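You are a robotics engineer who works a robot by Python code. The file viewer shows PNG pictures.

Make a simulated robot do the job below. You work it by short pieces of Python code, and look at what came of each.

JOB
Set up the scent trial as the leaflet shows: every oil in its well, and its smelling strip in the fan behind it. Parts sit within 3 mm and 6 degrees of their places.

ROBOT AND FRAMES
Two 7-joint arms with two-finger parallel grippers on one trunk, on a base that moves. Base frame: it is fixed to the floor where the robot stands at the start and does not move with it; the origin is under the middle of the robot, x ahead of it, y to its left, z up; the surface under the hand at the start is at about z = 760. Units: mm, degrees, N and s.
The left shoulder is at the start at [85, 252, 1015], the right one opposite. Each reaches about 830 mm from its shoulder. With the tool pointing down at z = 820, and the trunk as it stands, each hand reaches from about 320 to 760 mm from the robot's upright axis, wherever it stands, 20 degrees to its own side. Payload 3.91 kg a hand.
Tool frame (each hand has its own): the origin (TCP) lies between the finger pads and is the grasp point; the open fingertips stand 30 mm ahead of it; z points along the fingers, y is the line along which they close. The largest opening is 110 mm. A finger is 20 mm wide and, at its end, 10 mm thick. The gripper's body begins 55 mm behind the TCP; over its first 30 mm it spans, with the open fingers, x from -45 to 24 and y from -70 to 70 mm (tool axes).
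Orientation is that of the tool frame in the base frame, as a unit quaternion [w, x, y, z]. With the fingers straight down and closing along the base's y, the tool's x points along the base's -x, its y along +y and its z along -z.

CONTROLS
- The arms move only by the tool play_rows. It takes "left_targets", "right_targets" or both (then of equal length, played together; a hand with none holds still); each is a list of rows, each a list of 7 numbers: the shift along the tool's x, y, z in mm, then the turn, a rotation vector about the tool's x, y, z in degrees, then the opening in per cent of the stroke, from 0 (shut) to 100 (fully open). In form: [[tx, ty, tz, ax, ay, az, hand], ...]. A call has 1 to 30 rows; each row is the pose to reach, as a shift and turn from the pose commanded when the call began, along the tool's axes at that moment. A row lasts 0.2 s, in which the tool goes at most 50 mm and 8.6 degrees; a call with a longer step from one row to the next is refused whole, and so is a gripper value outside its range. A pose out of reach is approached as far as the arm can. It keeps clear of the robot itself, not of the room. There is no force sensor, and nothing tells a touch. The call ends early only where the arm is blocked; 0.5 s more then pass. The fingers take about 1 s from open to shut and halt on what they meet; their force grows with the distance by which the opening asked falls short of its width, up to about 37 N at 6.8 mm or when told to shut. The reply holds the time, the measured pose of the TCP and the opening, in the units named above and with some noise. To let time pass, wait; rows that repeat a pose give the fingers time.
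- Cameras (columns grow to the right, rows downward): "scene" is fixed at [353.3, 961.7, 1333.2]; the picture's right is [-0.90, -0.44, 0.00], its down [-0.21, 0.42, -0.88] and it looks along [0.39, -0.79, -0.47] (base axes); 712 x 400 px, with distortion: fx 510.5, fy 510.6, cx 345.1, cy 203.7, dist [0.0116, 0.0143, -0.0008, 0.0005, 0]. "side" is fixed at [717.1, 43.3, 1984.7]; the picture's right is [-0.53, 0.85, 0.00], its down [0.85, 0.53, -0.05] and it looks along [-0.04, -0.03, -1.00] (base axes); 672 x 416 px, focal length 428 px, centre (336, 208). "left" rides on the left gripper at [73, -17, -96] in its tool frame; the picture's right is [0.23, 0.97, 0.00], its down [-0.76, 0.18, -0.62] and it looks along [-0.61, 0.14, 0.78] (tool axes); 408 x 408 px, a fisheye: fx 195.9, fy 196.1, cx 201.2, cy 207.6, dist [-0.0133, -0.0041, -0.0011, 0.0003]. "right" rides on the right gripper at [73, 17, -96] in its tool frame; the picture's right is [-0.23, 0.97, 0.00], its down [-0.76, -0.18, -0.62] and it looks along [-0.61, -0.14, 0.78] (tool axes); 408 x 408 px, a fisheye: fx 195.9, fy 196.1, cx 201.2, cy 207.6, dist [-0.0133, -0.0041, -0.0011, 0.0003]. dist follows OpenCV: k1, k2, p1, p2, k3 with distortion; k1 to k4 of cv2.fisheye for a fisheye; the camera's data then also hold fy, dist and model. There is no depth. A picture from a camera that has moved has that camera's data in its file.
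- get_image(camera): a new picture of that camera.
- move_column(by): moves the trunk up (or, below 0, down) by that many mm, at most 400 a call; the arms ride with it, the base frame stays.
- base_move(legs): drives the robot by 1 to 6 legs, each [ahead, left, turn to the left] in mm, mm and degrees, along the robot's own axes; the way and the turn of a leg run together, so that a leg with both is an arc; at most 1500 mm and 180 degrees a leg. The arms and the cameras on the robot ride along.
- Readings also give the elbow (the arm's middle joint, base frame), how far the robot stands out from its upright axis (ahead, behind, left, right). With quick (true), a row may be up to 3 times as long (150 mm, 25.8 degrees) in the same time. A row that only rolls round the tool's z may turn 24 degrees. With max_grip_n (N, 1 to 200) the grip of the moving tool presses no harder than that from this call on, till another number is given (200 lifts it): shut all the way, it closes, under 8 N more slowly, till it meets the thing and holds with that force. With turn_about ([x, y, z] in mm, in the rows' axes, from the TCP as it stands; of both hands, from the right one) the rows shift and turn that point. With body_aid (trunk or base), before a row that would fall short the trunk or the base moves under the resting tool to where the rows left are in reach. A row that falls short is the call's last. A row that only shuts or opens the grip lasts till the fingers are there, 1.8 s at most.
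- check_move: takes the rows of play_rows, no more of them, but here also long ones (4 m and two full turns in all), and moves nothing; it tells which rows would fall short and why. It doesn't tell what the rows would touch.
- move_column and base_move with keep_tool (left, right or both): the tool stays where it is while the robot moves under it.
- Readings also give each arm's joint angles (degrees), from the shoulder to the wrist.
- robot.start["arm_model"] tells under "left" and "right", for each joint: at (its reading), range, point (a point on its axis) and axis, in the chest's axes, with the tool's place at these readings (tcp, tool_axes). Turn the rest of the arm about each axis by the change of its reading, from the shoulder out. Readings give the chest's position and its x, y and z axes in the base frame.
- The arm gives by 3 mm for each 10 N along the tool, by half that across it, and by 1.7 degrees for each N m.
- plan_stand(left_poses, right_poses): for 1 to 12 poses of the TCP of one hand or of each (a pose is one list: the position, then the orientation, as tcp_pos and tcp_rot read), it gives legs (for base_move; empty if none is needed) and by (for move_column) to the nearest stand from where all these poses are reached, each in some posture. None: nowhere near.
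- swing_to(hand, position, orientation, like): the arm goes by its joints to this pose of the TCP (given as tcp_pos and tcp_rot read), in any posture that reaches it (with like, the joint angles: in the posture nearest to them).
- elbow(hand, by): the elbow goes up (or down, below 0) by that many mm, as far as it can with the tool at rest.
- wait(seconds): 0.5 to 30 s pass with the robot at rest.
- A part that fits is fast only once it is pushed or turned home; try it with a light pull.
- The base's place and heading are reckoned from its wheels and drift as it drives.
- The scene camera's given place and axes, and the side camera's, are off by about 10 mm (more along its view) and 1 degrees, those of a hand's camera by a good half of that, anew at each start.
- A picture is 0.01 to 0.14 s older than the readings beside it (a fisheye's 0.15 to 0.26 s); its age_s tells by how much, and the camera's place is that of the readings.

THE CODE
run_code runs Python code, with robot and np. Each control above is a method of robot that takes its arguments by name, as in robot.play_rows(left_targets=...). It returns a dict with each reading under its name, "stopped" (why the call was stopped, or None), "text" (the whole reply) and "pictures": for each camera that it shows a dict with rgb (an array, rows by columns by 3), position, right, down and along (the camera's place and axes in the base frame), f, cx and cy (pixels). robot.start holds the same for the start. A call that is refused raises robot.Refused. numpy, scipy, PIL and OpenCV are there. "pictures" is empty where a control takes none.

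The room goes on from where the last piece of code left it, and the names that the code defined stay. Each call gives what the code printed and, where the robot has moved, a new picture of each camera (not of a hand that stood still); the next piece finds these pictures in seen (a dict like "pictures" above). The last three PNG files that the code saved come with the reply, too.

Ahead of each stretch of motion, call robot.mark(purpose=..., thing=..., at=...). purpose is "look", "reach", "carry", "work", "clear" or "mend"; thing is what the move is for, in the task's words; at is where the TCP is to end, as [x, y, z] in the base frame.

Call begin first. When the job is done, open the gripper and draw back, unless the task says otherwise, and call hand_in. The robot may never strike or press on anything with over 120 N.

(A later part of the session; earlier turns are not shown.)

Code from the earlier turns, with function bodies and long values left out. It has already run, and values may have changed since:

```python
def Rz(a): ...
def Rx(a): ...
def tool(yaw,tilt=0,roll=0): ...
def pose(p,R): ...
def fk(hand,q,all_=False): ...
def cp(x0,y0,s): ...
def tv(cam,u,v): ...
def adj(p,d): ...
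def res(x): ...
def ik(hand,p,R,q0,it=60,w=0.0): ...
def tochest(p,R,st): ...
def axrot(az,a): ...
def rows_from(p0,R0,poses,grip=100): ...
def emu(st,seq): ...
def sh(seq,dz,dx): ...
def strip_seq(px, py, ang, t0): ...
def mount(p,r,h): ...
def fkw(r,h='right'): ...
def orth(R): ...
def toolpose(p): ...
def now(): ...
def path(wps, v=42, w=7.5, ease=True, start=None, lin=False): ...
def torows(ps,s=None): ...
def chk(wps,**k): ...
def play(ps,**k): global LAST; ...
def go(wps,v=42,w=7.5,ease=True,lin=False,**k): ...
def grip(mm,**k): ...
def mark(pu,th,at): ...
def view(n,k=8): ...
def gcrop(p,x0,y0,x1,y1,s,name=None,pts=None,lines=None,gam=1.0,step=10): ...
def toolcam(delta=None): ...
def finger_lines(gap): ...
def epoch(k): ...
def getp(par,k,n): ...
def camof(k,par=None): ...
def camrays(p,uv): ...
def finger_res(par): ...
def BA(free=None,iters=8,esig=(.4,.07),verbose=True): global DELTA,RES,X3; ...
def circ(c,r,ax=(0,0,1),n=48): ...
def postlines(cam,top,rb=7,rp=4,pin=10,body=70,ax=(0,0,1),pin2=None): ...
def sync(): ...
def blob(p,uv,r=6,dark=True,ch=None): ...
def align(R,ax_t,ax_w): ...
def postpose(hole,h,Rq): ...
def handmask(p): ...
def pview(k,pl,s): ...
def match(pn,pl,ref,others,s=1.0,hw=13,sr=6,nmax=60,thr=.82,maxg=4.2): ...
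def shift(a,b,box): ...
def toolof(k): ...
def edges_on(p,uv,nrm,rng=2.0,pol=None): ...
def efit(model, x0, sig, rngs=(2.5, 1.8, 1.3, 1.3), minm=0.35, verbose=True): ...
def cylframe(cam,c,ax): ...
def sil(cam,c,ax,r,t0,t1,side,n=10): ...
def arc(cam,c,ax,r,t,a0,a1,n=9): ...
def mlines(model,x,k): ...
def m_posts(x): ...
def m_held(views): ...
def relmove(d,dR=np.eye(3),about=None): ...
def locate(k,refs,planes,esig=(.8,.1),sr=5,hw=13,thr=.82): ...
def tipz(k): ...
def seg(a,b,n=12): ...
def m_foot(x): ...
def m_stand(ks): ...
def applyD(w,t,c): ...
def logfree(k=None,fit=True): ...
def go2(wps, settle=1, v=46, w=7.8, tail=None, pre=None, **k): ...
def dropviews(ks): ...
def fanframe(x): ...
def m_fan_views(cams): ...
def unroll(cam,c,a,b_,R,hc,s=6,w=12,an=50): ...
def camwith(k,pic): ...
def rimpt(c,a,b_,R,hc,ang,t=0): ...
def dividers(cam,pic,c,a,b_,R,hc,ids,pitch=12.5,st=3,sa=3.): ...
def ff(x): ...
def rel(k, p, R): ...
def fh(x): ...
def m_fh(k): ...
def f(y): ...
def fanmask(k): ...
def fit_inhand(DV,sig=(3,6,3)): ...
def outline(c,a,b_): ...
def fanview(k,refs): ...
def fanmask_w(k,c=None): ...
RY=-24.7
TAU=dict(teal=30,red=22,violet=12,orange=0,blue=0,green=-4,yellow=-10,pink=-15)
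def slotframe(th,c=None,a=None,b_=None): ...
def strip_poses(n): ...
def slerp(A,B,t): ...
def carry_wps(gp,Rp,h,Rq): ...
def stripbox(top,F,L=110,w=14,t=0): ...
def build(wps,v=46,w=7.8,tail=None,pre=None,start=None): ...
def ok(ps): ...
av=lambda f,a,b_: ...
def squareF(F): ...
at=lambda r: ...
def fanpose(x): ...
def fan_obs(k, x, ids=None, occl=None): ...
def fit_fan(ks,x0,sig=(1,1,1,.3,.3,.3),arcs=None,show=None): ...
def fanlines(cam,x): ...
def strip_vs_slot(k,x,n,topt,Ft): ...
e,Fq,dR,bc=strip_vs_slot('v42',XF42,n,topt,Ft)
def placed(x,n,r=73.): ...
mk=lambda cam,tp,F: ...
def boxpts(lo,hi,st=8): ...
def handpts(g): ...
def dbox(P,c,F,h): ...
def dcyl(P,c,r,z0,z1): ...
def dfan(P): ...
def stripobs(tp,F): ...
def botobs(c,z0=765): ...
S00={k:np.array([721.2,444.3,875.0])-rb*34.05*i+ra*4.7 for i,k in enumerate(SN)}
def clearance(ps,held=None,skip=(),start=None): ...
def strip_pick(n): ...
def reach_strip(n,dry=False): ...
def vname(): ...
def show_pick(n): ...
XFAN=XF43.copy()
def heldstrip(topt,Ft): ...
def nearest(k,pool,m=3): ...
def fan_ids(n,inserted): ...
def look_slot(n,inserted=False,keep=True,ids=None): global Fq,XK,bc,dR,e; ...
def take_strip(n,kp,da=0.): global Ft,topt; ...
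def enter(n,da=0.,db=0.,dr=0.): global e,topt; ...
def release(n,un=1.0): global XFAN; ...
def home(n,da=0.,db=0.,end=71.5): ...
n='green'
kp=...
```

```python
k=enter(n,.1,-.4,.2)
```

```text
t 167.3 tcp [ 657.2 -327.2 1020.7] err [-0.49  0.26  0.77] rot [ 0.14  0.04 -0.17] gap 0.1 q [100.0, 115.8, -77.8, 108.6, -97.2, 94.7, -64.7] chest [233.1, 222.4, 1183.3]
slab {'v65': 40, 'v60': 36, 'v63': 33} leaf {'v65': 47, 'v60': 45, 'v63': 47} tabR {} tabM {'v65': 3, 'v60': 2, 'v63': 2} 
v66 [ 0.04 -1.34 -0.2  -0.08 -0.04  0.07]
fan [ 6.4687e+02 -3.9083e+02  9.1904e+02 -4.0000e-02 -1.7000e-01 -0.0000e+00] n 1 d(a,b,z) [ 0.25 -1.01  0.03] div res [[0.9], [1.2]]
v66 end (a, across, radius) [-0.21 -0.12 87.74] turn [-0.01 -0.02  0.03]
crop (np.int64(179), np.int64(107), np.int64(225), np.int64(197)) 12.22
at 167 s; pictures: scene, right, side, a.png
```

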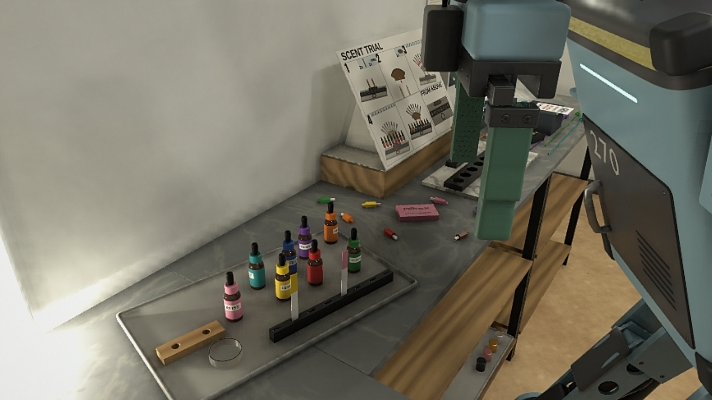

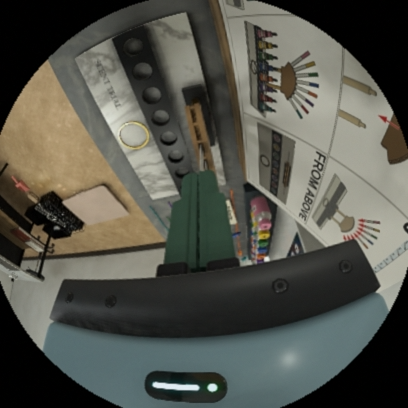

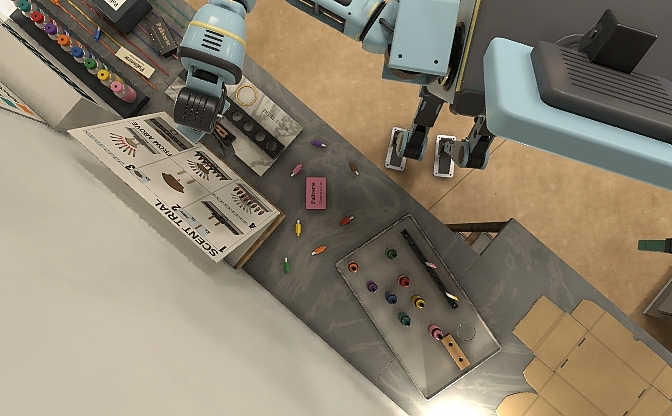

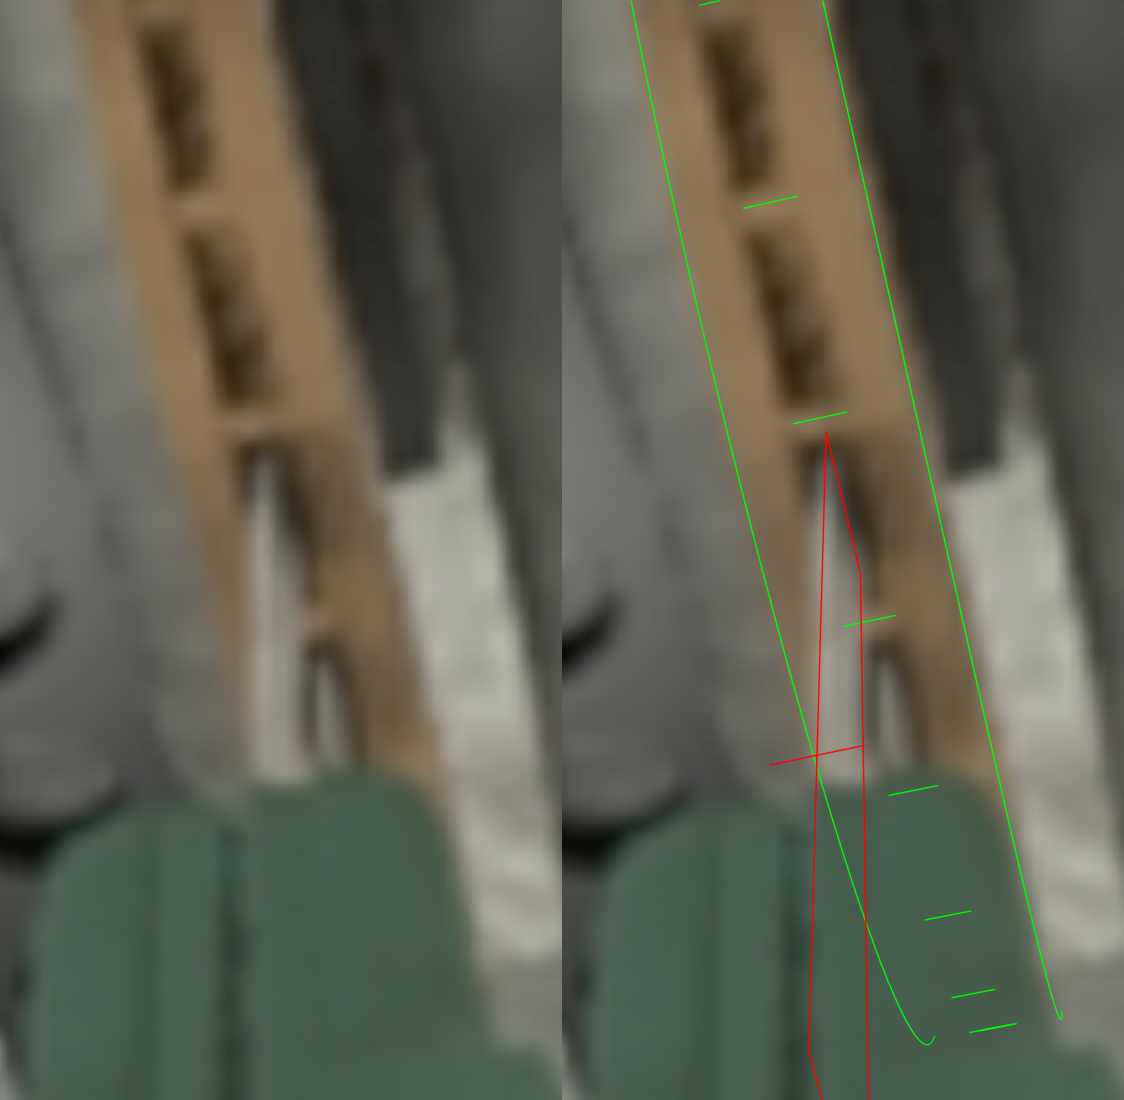

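```python
k=home(n,.3,0.2)
if e[2]<75.2: k=release(n,max(1,e[2]-72))
```

```text
t 168.6 tcp [ 655.4 -331.5 1006.6] err [-1.52  0.99  2.05] rot [ 0.25 -0.22 -0.05] gap 0.1 q [99.3, 116.1, -80.0, 108.0, -97.6, 91.7, -65.2] chest [234.1, 221.7, 1184.8]
slab {'v65': 40, 'v60': 37, 'v63': 34} leaf {'v65': 39, 'v60': 38, 'v63': 41} tabR {} tabM {'v65': 3, 'v60': 2, 'v63': 2} 
v67 [ 1.63 -1.78  0.58 -0.11  0.1  -0.01]
fan [ 6.4690e+02 -3.9078e+02  9.1904e+02 -4.0000e-02 -1.8000e-01 -2.0000e-02] n 1 d(a,b,z) [ 0.27 -0.94  0.02] div res [[0.7], [1.3]]
v67 end (a, across, radius) [ 0.37 -0.38 73.67] turn [-0.12  0.09  0.  ]
crop (np.int64(179), np.int64(107), np.int64(225), np.int64(197)) 12.22
t 170.2 tcp [ 657.7 -320.5 1052. ] err [-1.1   1.08 -0.49] rot [ 0.24  0.02 -0.07] gap 19.9 q [101.0, 115.0, -72.8, 108.6, -95.9, 100.7, -64.8] chest [233.9, 221.6, 1184.6]
slab {'v65': 39, 'v63': 34, 'v60': 36} leaf {'v65': 46, 'v63': 47, 'v60': 45} tabR 0 tabM {'v65': 3, 'v63': 2, 'v60': 3} 
v68 [ 0.7  -1.79  0.82 -0.18 -0.07 -0.01]
fan [ 6.4691e+02 -3.9123e+02  9.1904e+02 -4.0000e-02 -1.7000e-01 -1.0000e-02] n 1 d(a,b,z) [ 0.36 -1.39  0.02] div res [[1.3], [1.0]]
at 170 s; pictures: scene, right, side, a.png, b.png
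```

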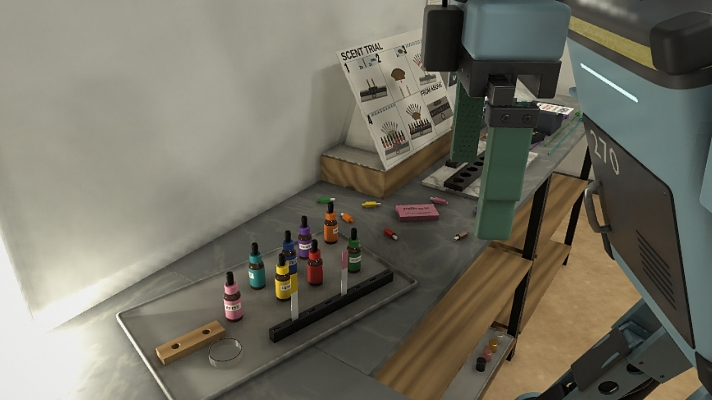

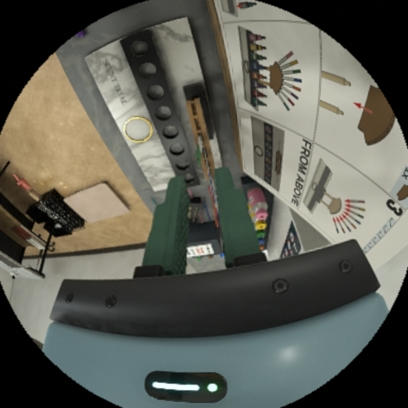

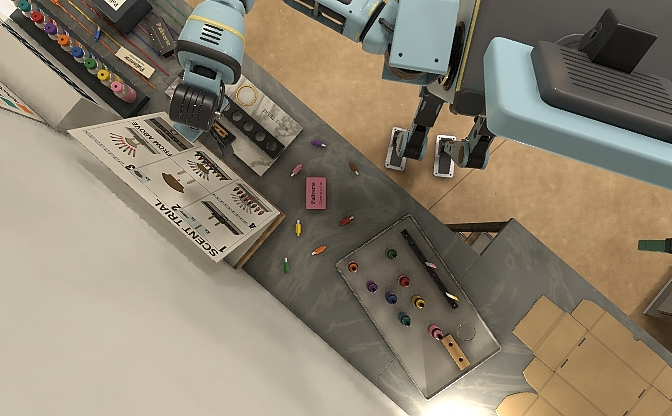

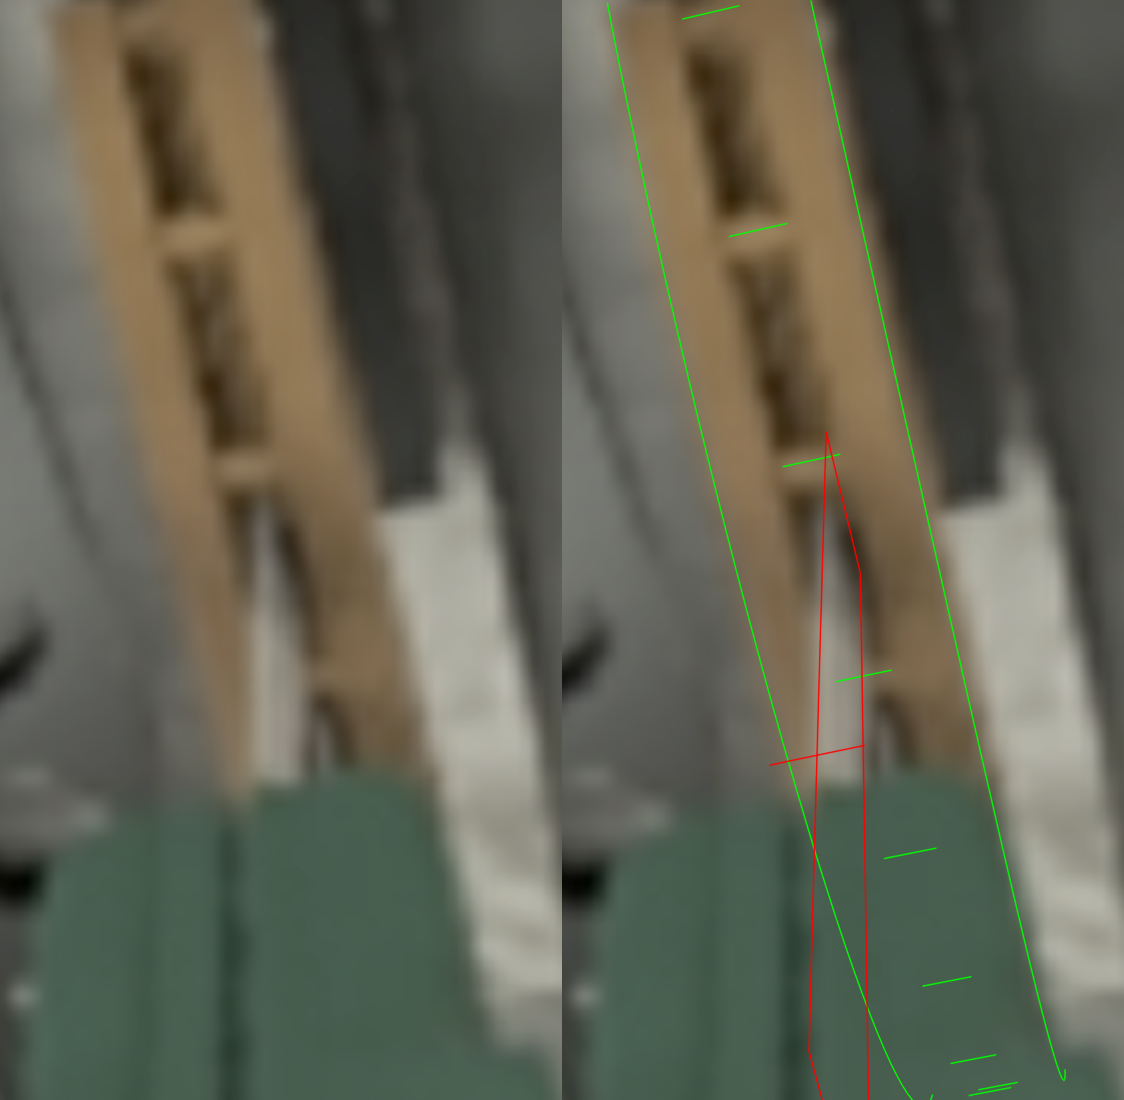

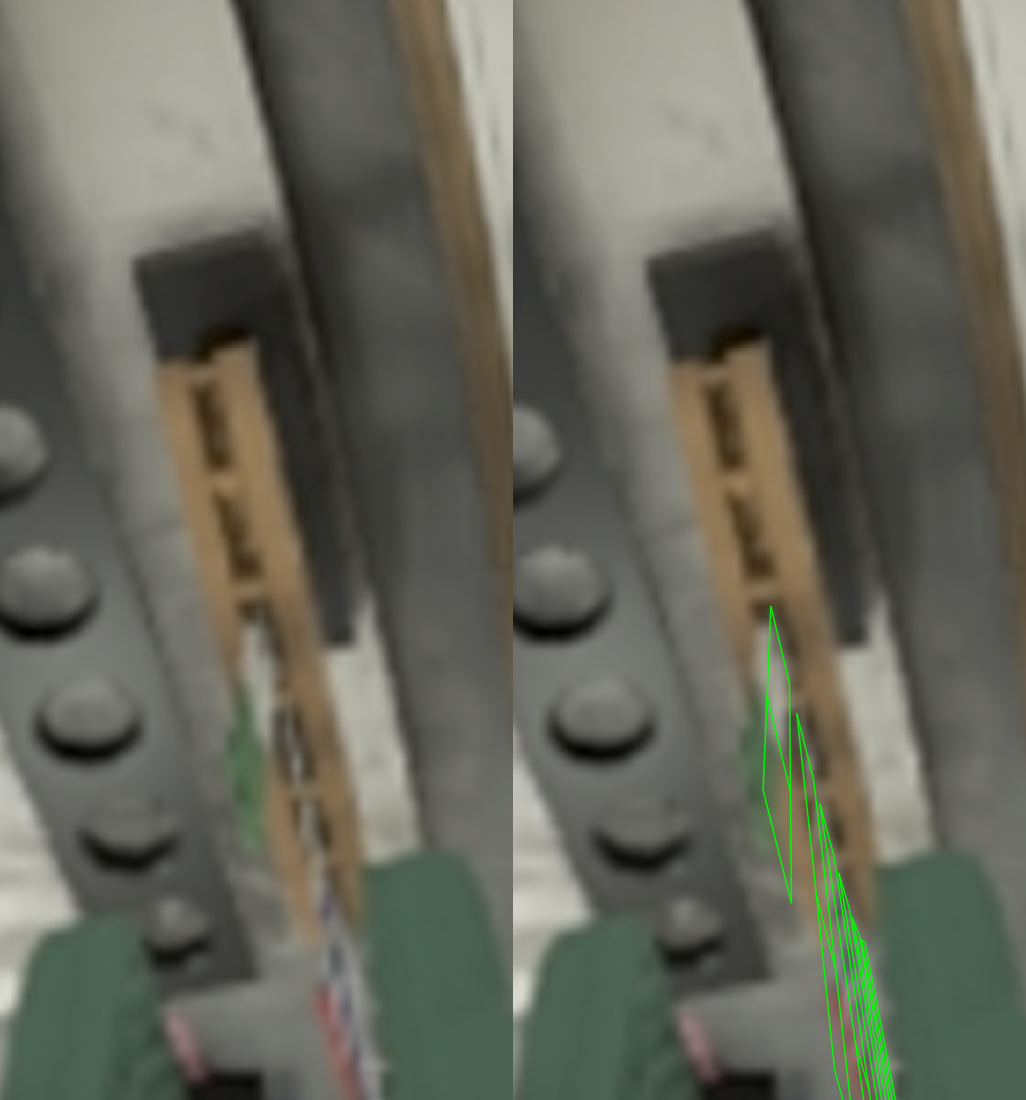

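```python
n='yellow'
if reach_strip(n): kp=show_pick(n)
```

```text
21 {'s_yellow': 4.4, 's_green': 25.9, 's_blue': 38.8, 's_pink': 52.3, 'b_yellow': 54.1}
t 175.2 tcp [709.9 408.  883. ] err [ 0.14 -0.26  0.28] rot [-0.16  0.06  0.29] gap 15.9 q [94.9, 13.2, -82.0, 80.2, -111.7, 81.6, 22.8] chest [234.2, 222.3, 1182.9]
chain fix [-0.01 -0.01  0.01] [-0.1 -0.1 -0. ] left [ 0.3 -0.2  0.3]
v69 hand vs plan [ 0.24 -0.17  0.28]
at 175 s; pictures: scene, right, side, a.png
```

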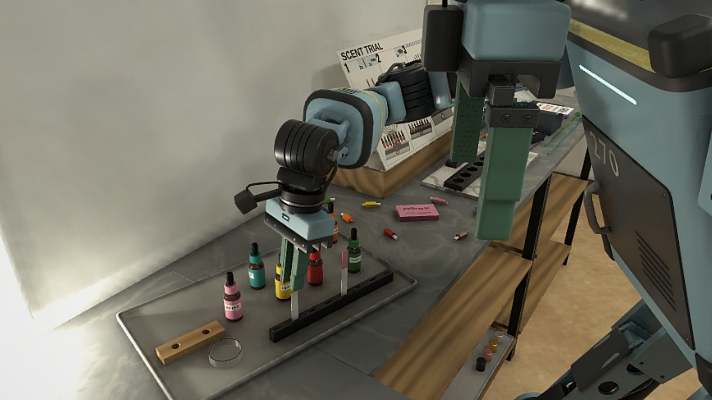

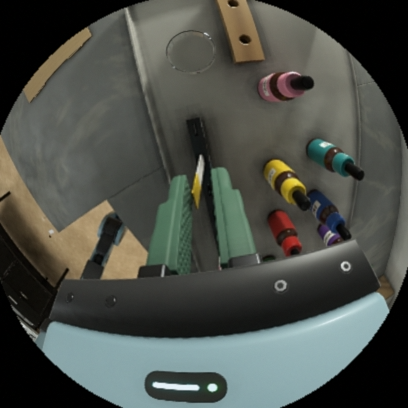

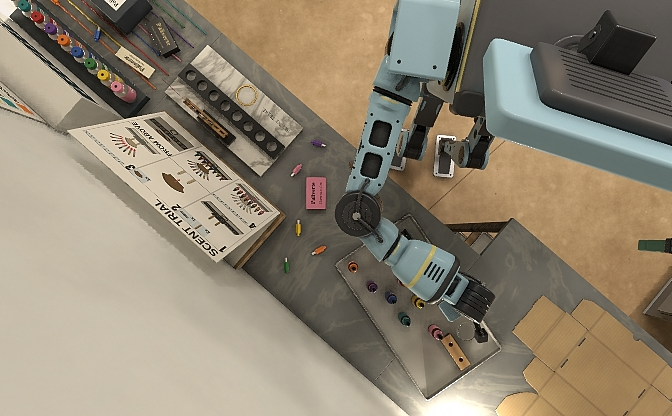

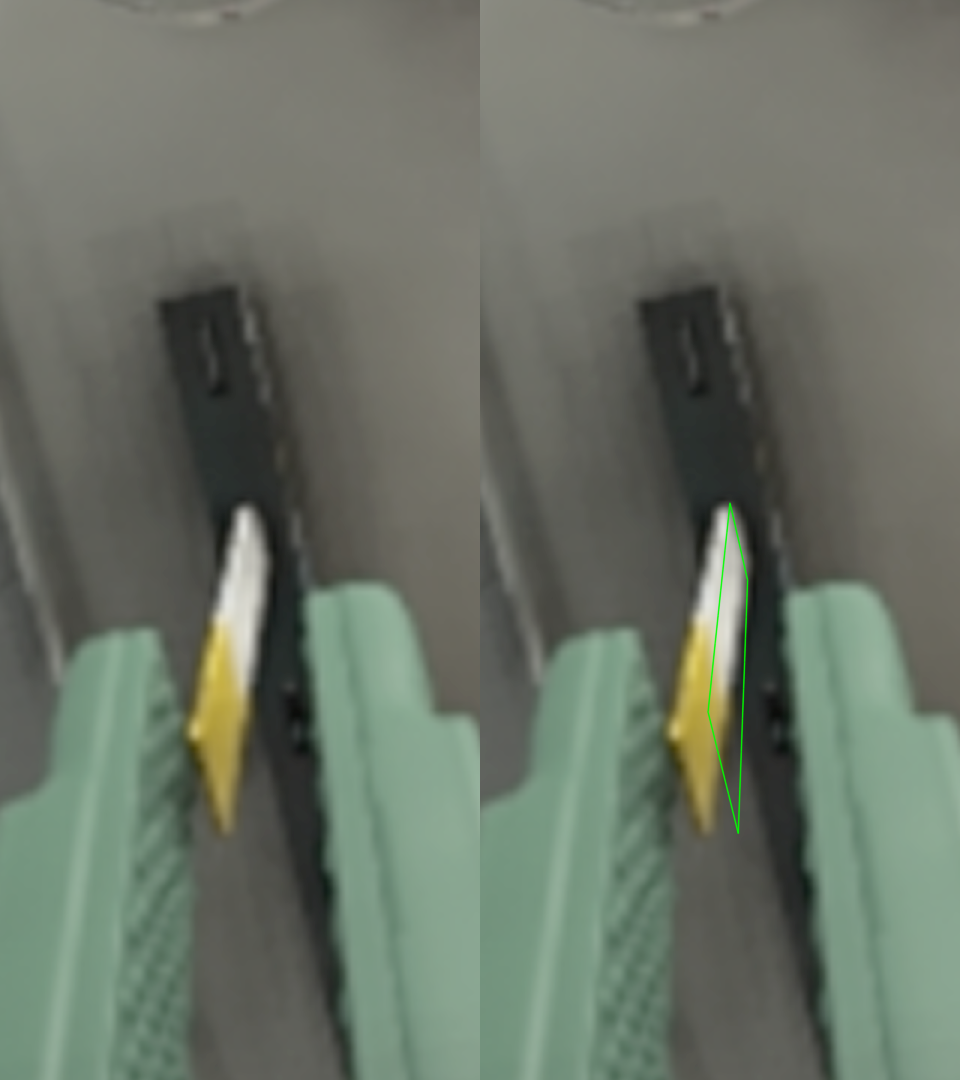

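```python
XFAN[0],XFAN[1]=646.8,-389.6
if take_strip(n,kp,-.6):
    logfree(); XFAN[0],XFAN[1]=646.9,-391.1; kh=look_slot(n)
```

```text
23 {'held/fan': 6.3, 'held/s_green': 8.2, 's_green': 25.3, 'held/s_blue': 28.0, 'held/s_pink': 31.1}
t 176.4 tcp [709.8 408.9 883.3] err [0.9  0.39 0.63] rot [-0.17  0.1   0.22] gap 0.3 q [94.9, 13.0, -82.0, 80.1, -111.7, 81.6, 22.8] chest [234.2, 222.3, 1182.9]
t 181.5 tcp [ 666.4 -284.  1015.3] err [ 1.4   0.62 -0.5 ] rot [-0.15 -0.03 -0.21] gap 0.3 q [97.8, 110.5, -76.5, 115.1, -101.8, 99.6, -53.5] chest [233.2, 223.0, 1183.4]
chain fix [0.01 0.01 0.  ] [ 0.1  0.  -0. ] left [ 1.3  0.6 -0.5]
slab {'v65': 36, 'v68': 33, 'v60': 21} leaf {'v65': 41, 'v68': 44, 'v60': 40} tabR {} tabM {'v65': 2, 'v68': 2, 'v60': 1} 
v70 [-0.18 -1.88  2.31 -0.06  0.08  0.02]
fan [ 6.4641e+02 -3.9154e+02  9.1906e+02 -3.0000e-02 -1.7000e-01  0.0000e+00] n 1 d(a,b,z) [-0.4  -0.52  0.04] div res [[1.0], [1.1]]
v70 end (a, across, radius) [  1.24  -0.66 103.06] turn [ 0.24 -0.11  0.16]
crop (np.int64(181), np.int64(115), np.int64(227), np.int64(205)) 12.22
at 182 s; pictures: scene, right, side, a.png
```

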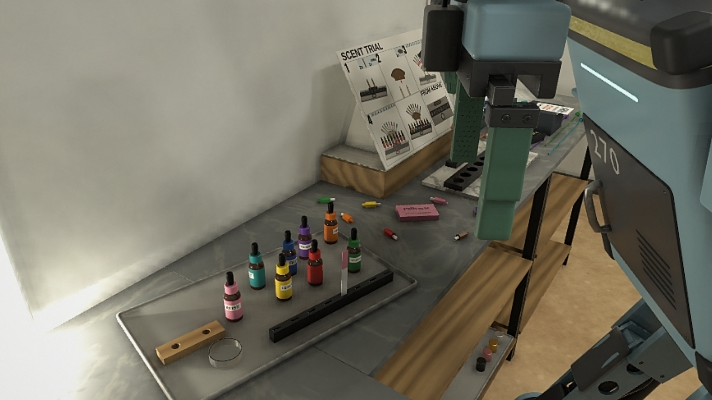

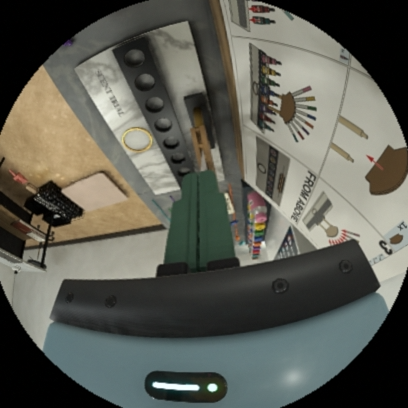

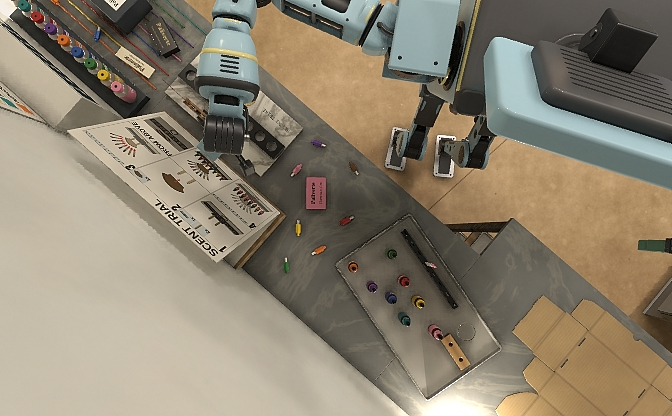

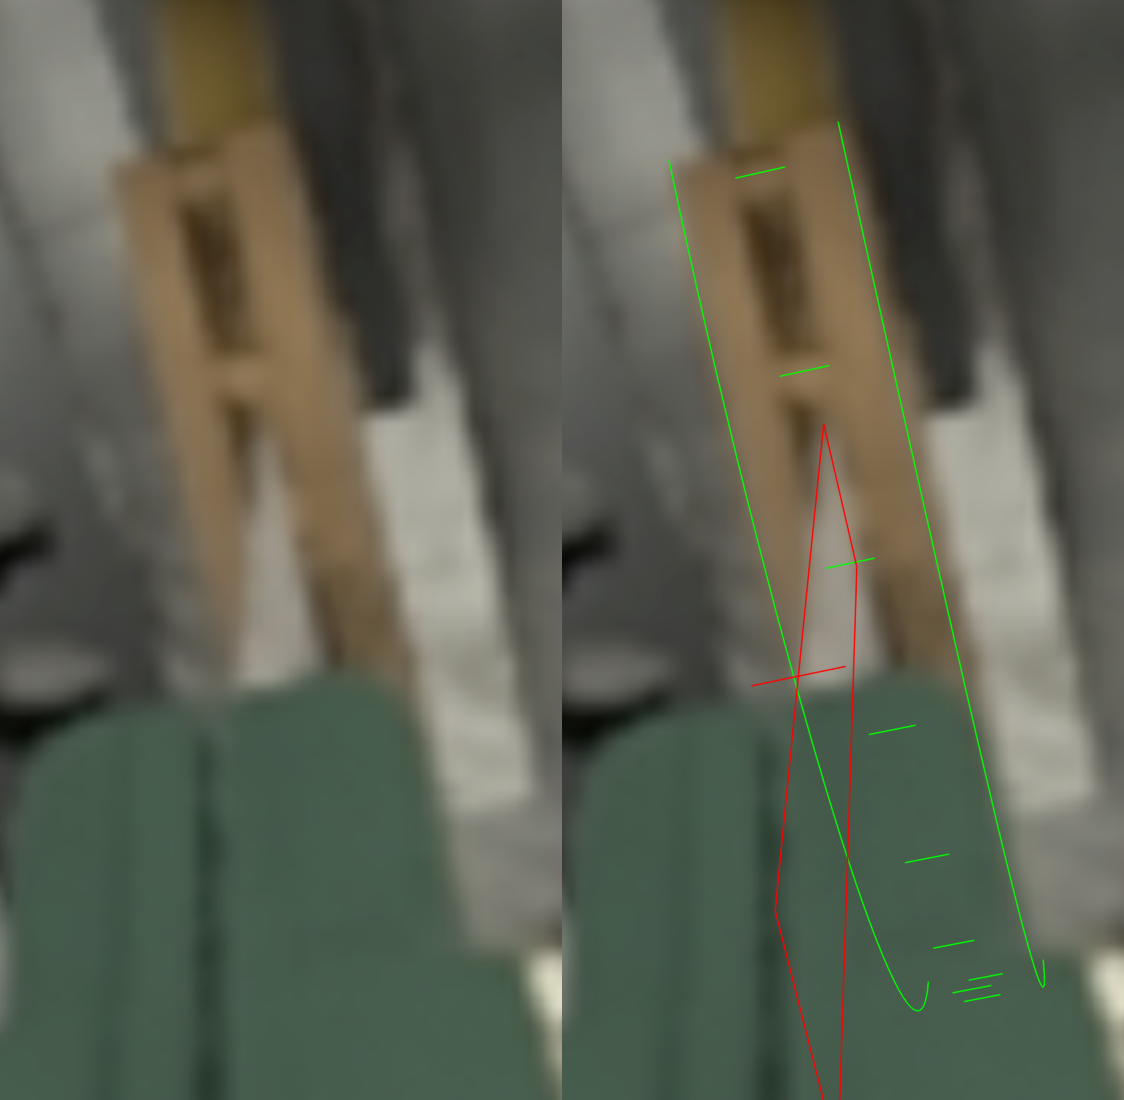

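```python
k=enter(n,-.2,.1,0)
```

```text
t 183.0 tcp [ 662.6 -290.7 1003.5] err [-0.3   1.14  0.7 ] rot [-0.07 -0.41  0.12] gap 0.3 q [96.9, 111.8, -78.8, 115.3, -102.7, 95.9, -54.1] chest [233.2, 223.0, 1183.4]
slab {'v70': 42, 'v65': 36, 'v68': 36} leaf {'v70': 45, 'v65': 40, 'v68': 45} tabR {'v65': 1} tabM {'v70': 3, 'v65': 3, 'v68': 3} 
v71 [ 0.36 -2.21  0.4  -0.16  0.04  0.03]
fan [ 6.4690e+02 -3.9110e+02  9.1901e+02 -4.0000e-02 -1.7000e-01  0.0000e+00] n 0 d(a,b,z) [0. 0. 0.] div res [[], []]
v71 end (a, across, radius) [ 0.11 -0.09 87.26] turn [-0.08  0.52 -0.1 ]
crop (np.int64(181), np.int64(114), np.int64(227), np.int64(204)) 12.22
at 183 s; pictures: scene, right, side, a.png
```

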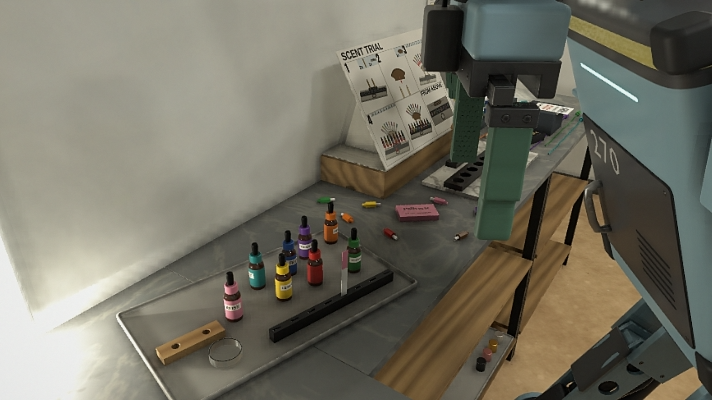

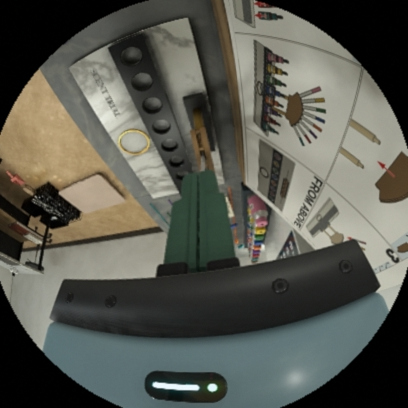

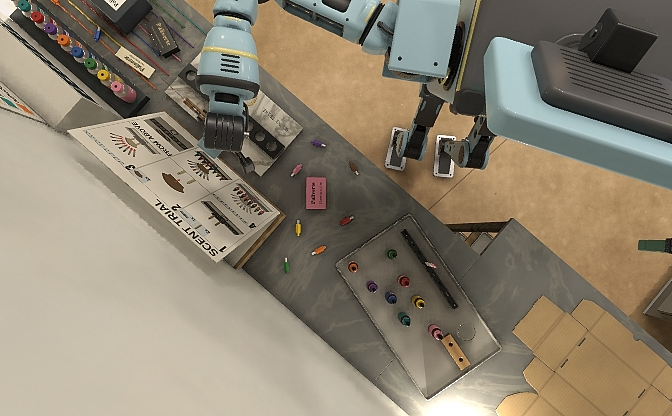

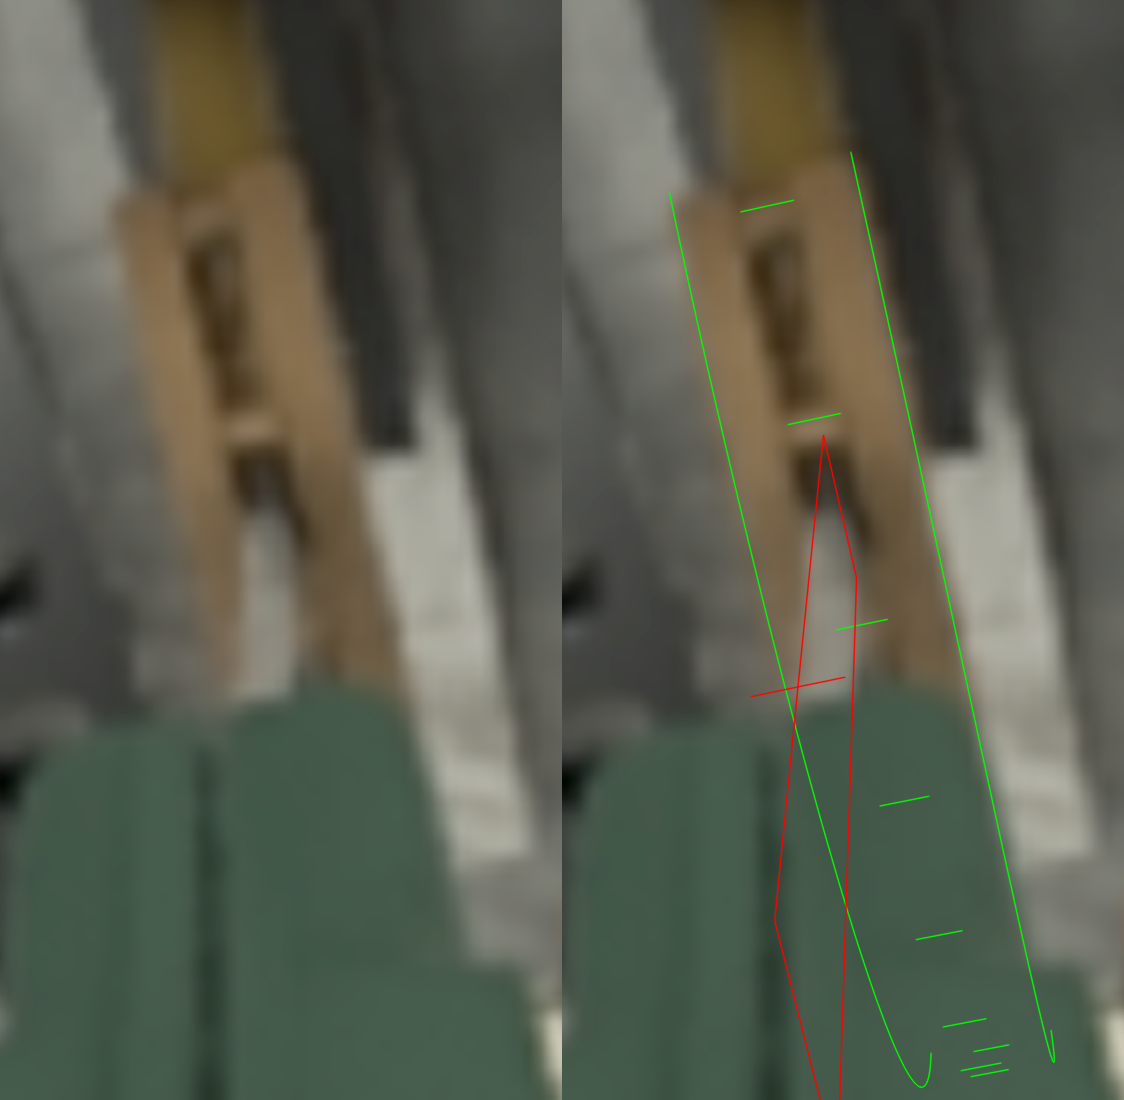

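```python
k=home(n,0,0.5,71.5)
if e[2]<75.2: k=release(n,max(1,e[2]-72))
```

```text
t 184.3 tcp [ 661.5 -298.6  993.1] err [-0.11  1.31  3.8 ] rot [-0.02 -0.4   0.08] gap 0.3 q [96.1, 112.3, -80.3, 114.4, -103.3, 93.3, -54.9] chest [233.5, 222.7, 1183.6]
slab {'v70': 36, 'v65': 33, 'v68': 32} leaf {'v70': 36, 'v65': 37, 'v68': 38} tabR {} tabM {'v70': 2, 'v65': 3, 'v68': 3} 
v72 [ 0.51 -0.87 -0.54 -0.12 -0.03  0.08]
fan [ 6.4690e+02 -3.9110e+02  9.1901e+02 -4.0000e-02 -1.7000e-01  0.0000e+00] n 0 d(a,b,z) [0. 0. 0.] div res [[], []]
v72 end (a, across, radius) [ 0.55  0.1  74.09] turn [-0.18  0.57 -0.07]
crop (np.int64(181), np.int64(114), np.int64(227), np.int64(204)) 12.22
t 185.9 tcp [ 664.1 -282.4 1037.1] err [-0.58 -0.34  2.62] rot [-0.03 -0.14  0.12] gap 20.2 q [98.7, 110.9, -73.6, 115.7, -100.5, 102.6, -54.3] chest [233.2, 221.9, 1183.8]
slab {'v70': 38, 'v65': 33, 'v68': 35} leaf {'v70': 46, 'v65': 44, 'v68': 45} tabR 0 tabM {'v70': 2, 'v65': 2, 'v68': 2} 
v73 [ 0.48 -0.73 -0.89 -0.16 -0.11  0.03]
fan [ 6.4690e+02 -3.9110e+02  9.1901e+02 -4.0000e-02 -1.7000e-01  0.0000e+00] n 0 d(a,b,z) [0. 0. 0.] div res [[], []]
at 186 s; pictures: scene, right, side, a.png, b.png
```

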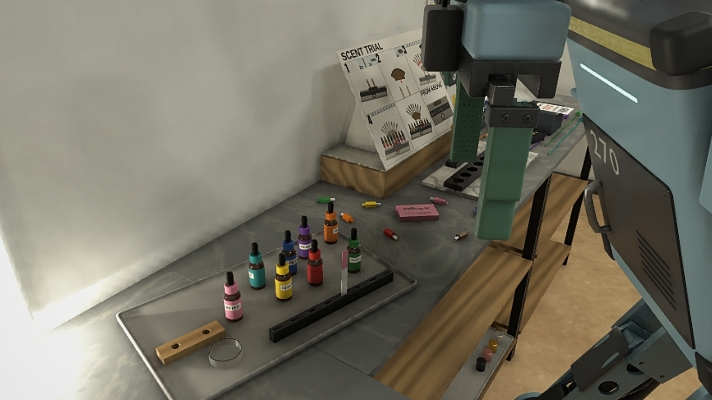

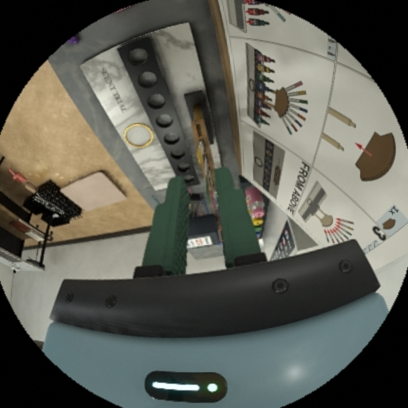

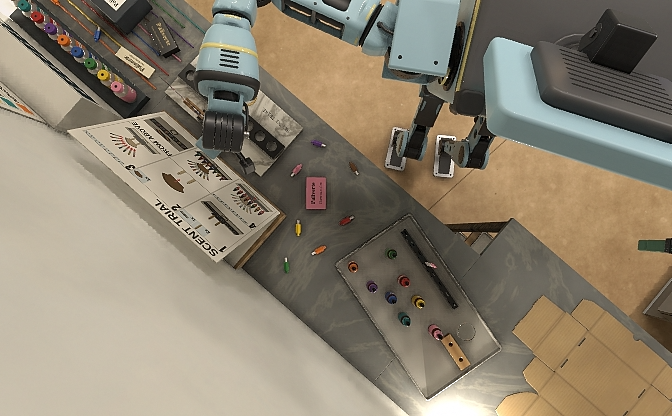

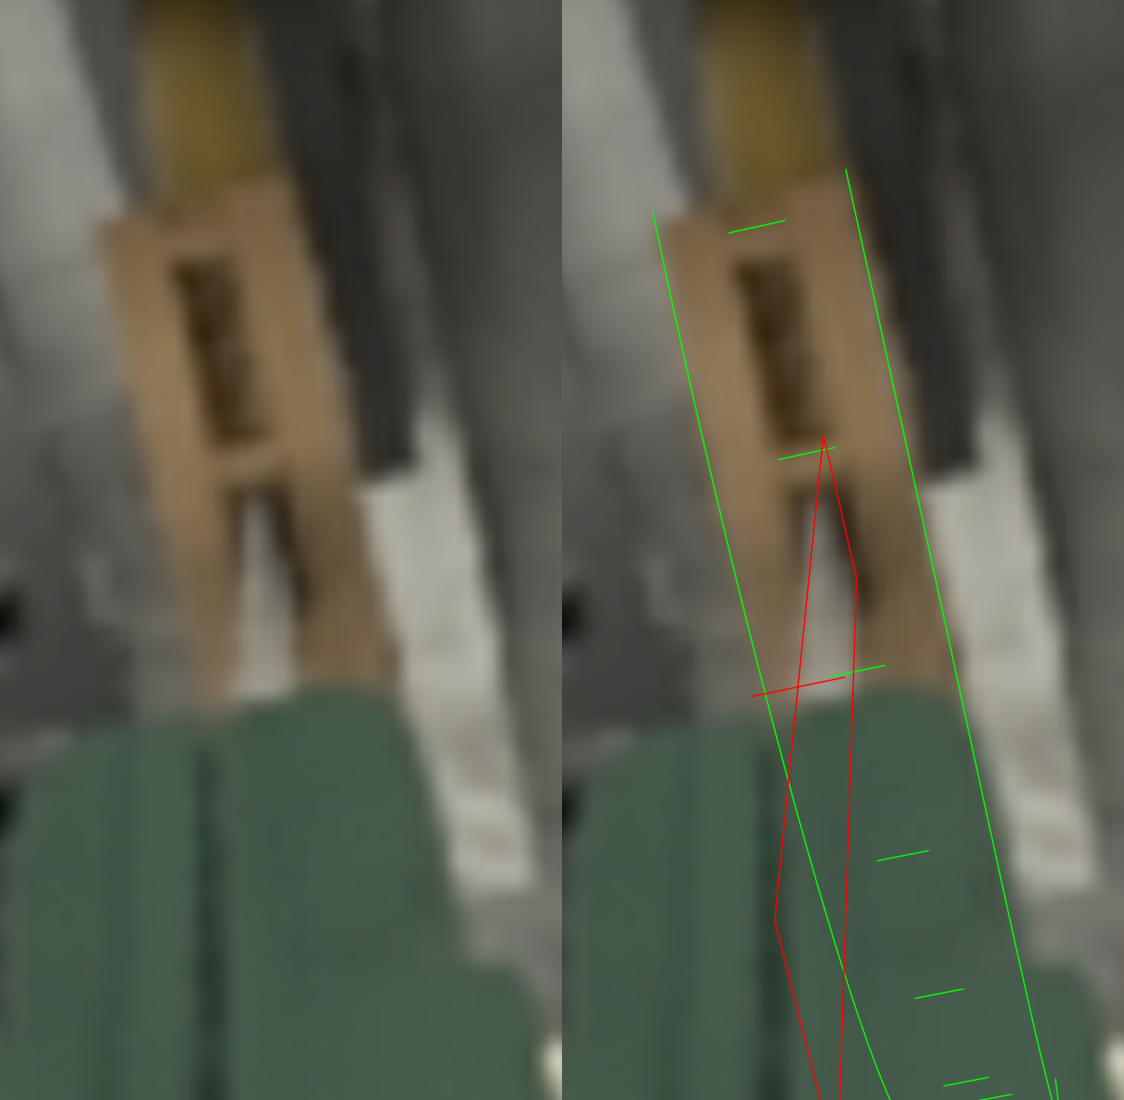

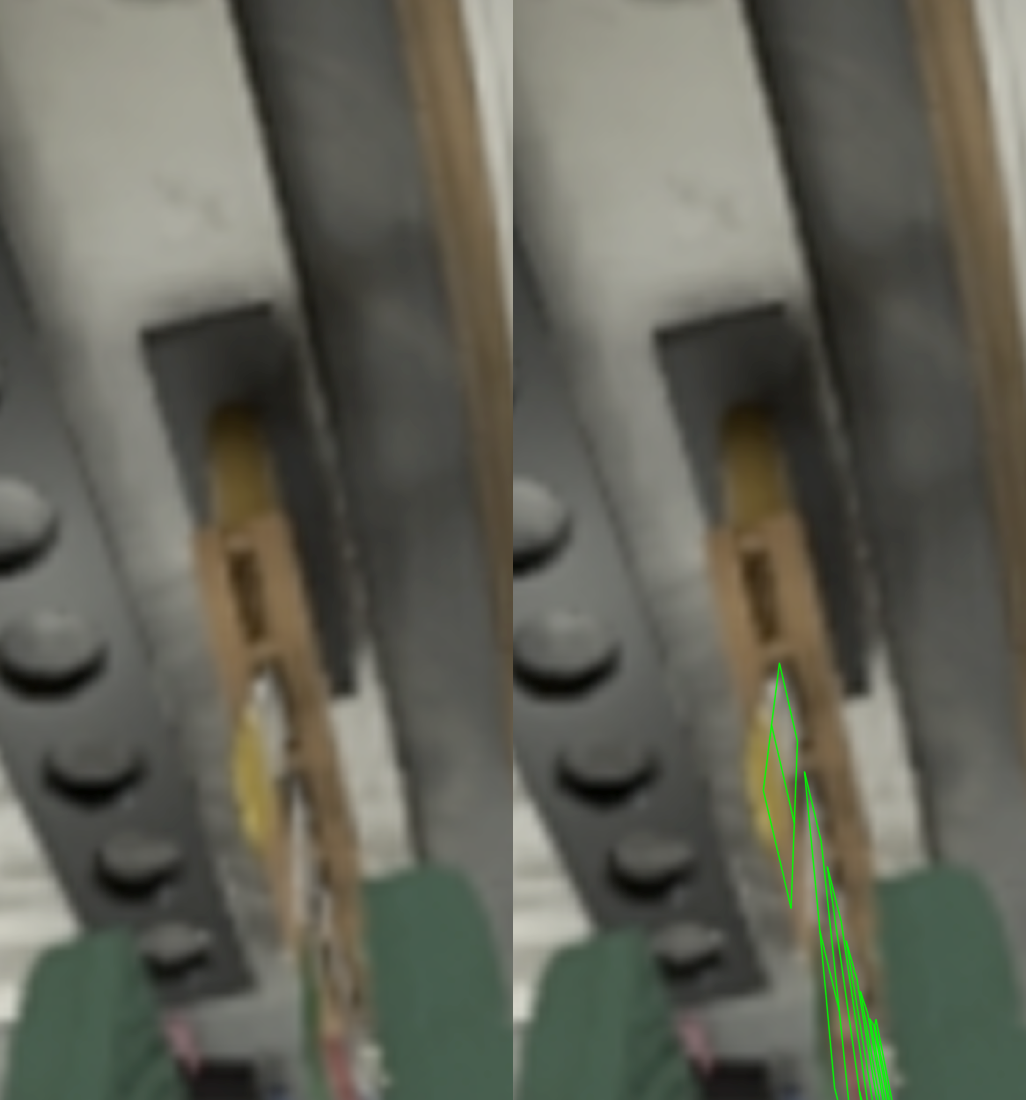

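```python
n='pink'; XFAN[0],XFAN[1]=646.6,-389.6
for tau in(-8,-11,-15):
    TAU[n]=tau; gp,Rp=strip_pick(n); F_=Rp.T@Rz(RY); t_=Rp.T@(S00[n]-gp); tp,Fq_=placed(XFAN,n,0); Rq=Fq_@F_.T
    at=lambda r:tp+Fq_[:,2]*r-Rq@t_
    ps=path([(at(122)+[0,10,10],Rq),(at(122),Rq),(at(72),Rq)]); print(tau,at(72).round(),ok(ps)[:200],clearance(ps[-4:],skip=('s_pink',)))
TAU[n]=-11
```

```text
-8 [ 668. -267.  968.] every row is in reach {'s_yellow': 19.9, 's_green': 45.6, 'fan': 64.1, 'leaflet': 73.5, 's_blue': 80.0}
-11 [ 668. -267.  968.] every row is in reach {'s_yellow': 20.3, 's_green': 45.3, 'fan': 63.6, 'leaflet': 75.1, 's_blue': 80.1}
-15 [ 668. -269.  969.] every row is in reach {'s_yellow': 19.7, 's_green': 45.0, 'fan': 63.1, 'leaflet': 77.2, 's_blue': 79.7}
at 186 s; pictures: scene, side
```

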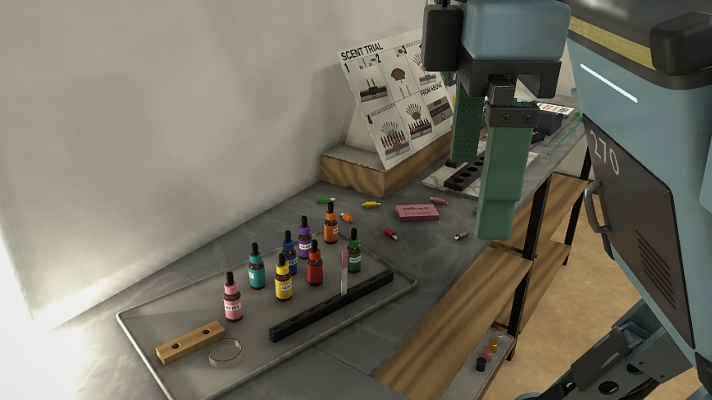

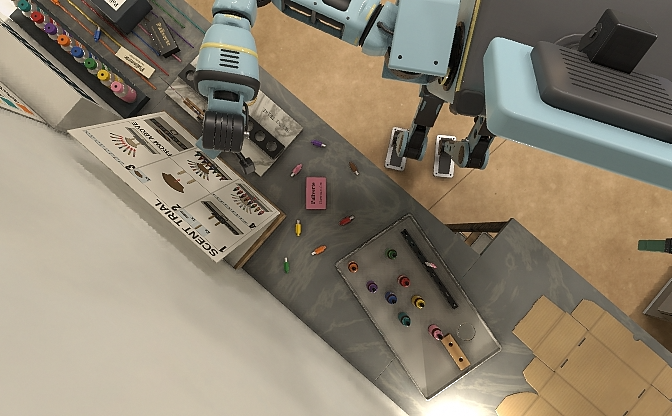

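```python
TAU[n]=-8
if reach_strip(n): kp=show_pick(n)
```

```text
18 {'s_pink': 4.4, 's_yellow': 26.1, 's_green': 37.7, 'b_red': 52.3, 'b_green': 63.1}
t 189.9 tcp [668.5 318.  884.4] err [1.1  1.98 1.63] rot [ 0.1  -0.13  0.22] gap 15.9 q [90.9, 28.1, -80.8, 104.2, -113.3, 86.3, 30.9] chest [234.3, 222.4, 1181.3]
chain fix [-0.   -0.02 -0.01] [0.1 0.1 0.2] left [1.  1.9 1.5]
v74 hand vs plan [0.17 2.26 1.63]
at 190 s; pictures: scene, right, side, a.png
```

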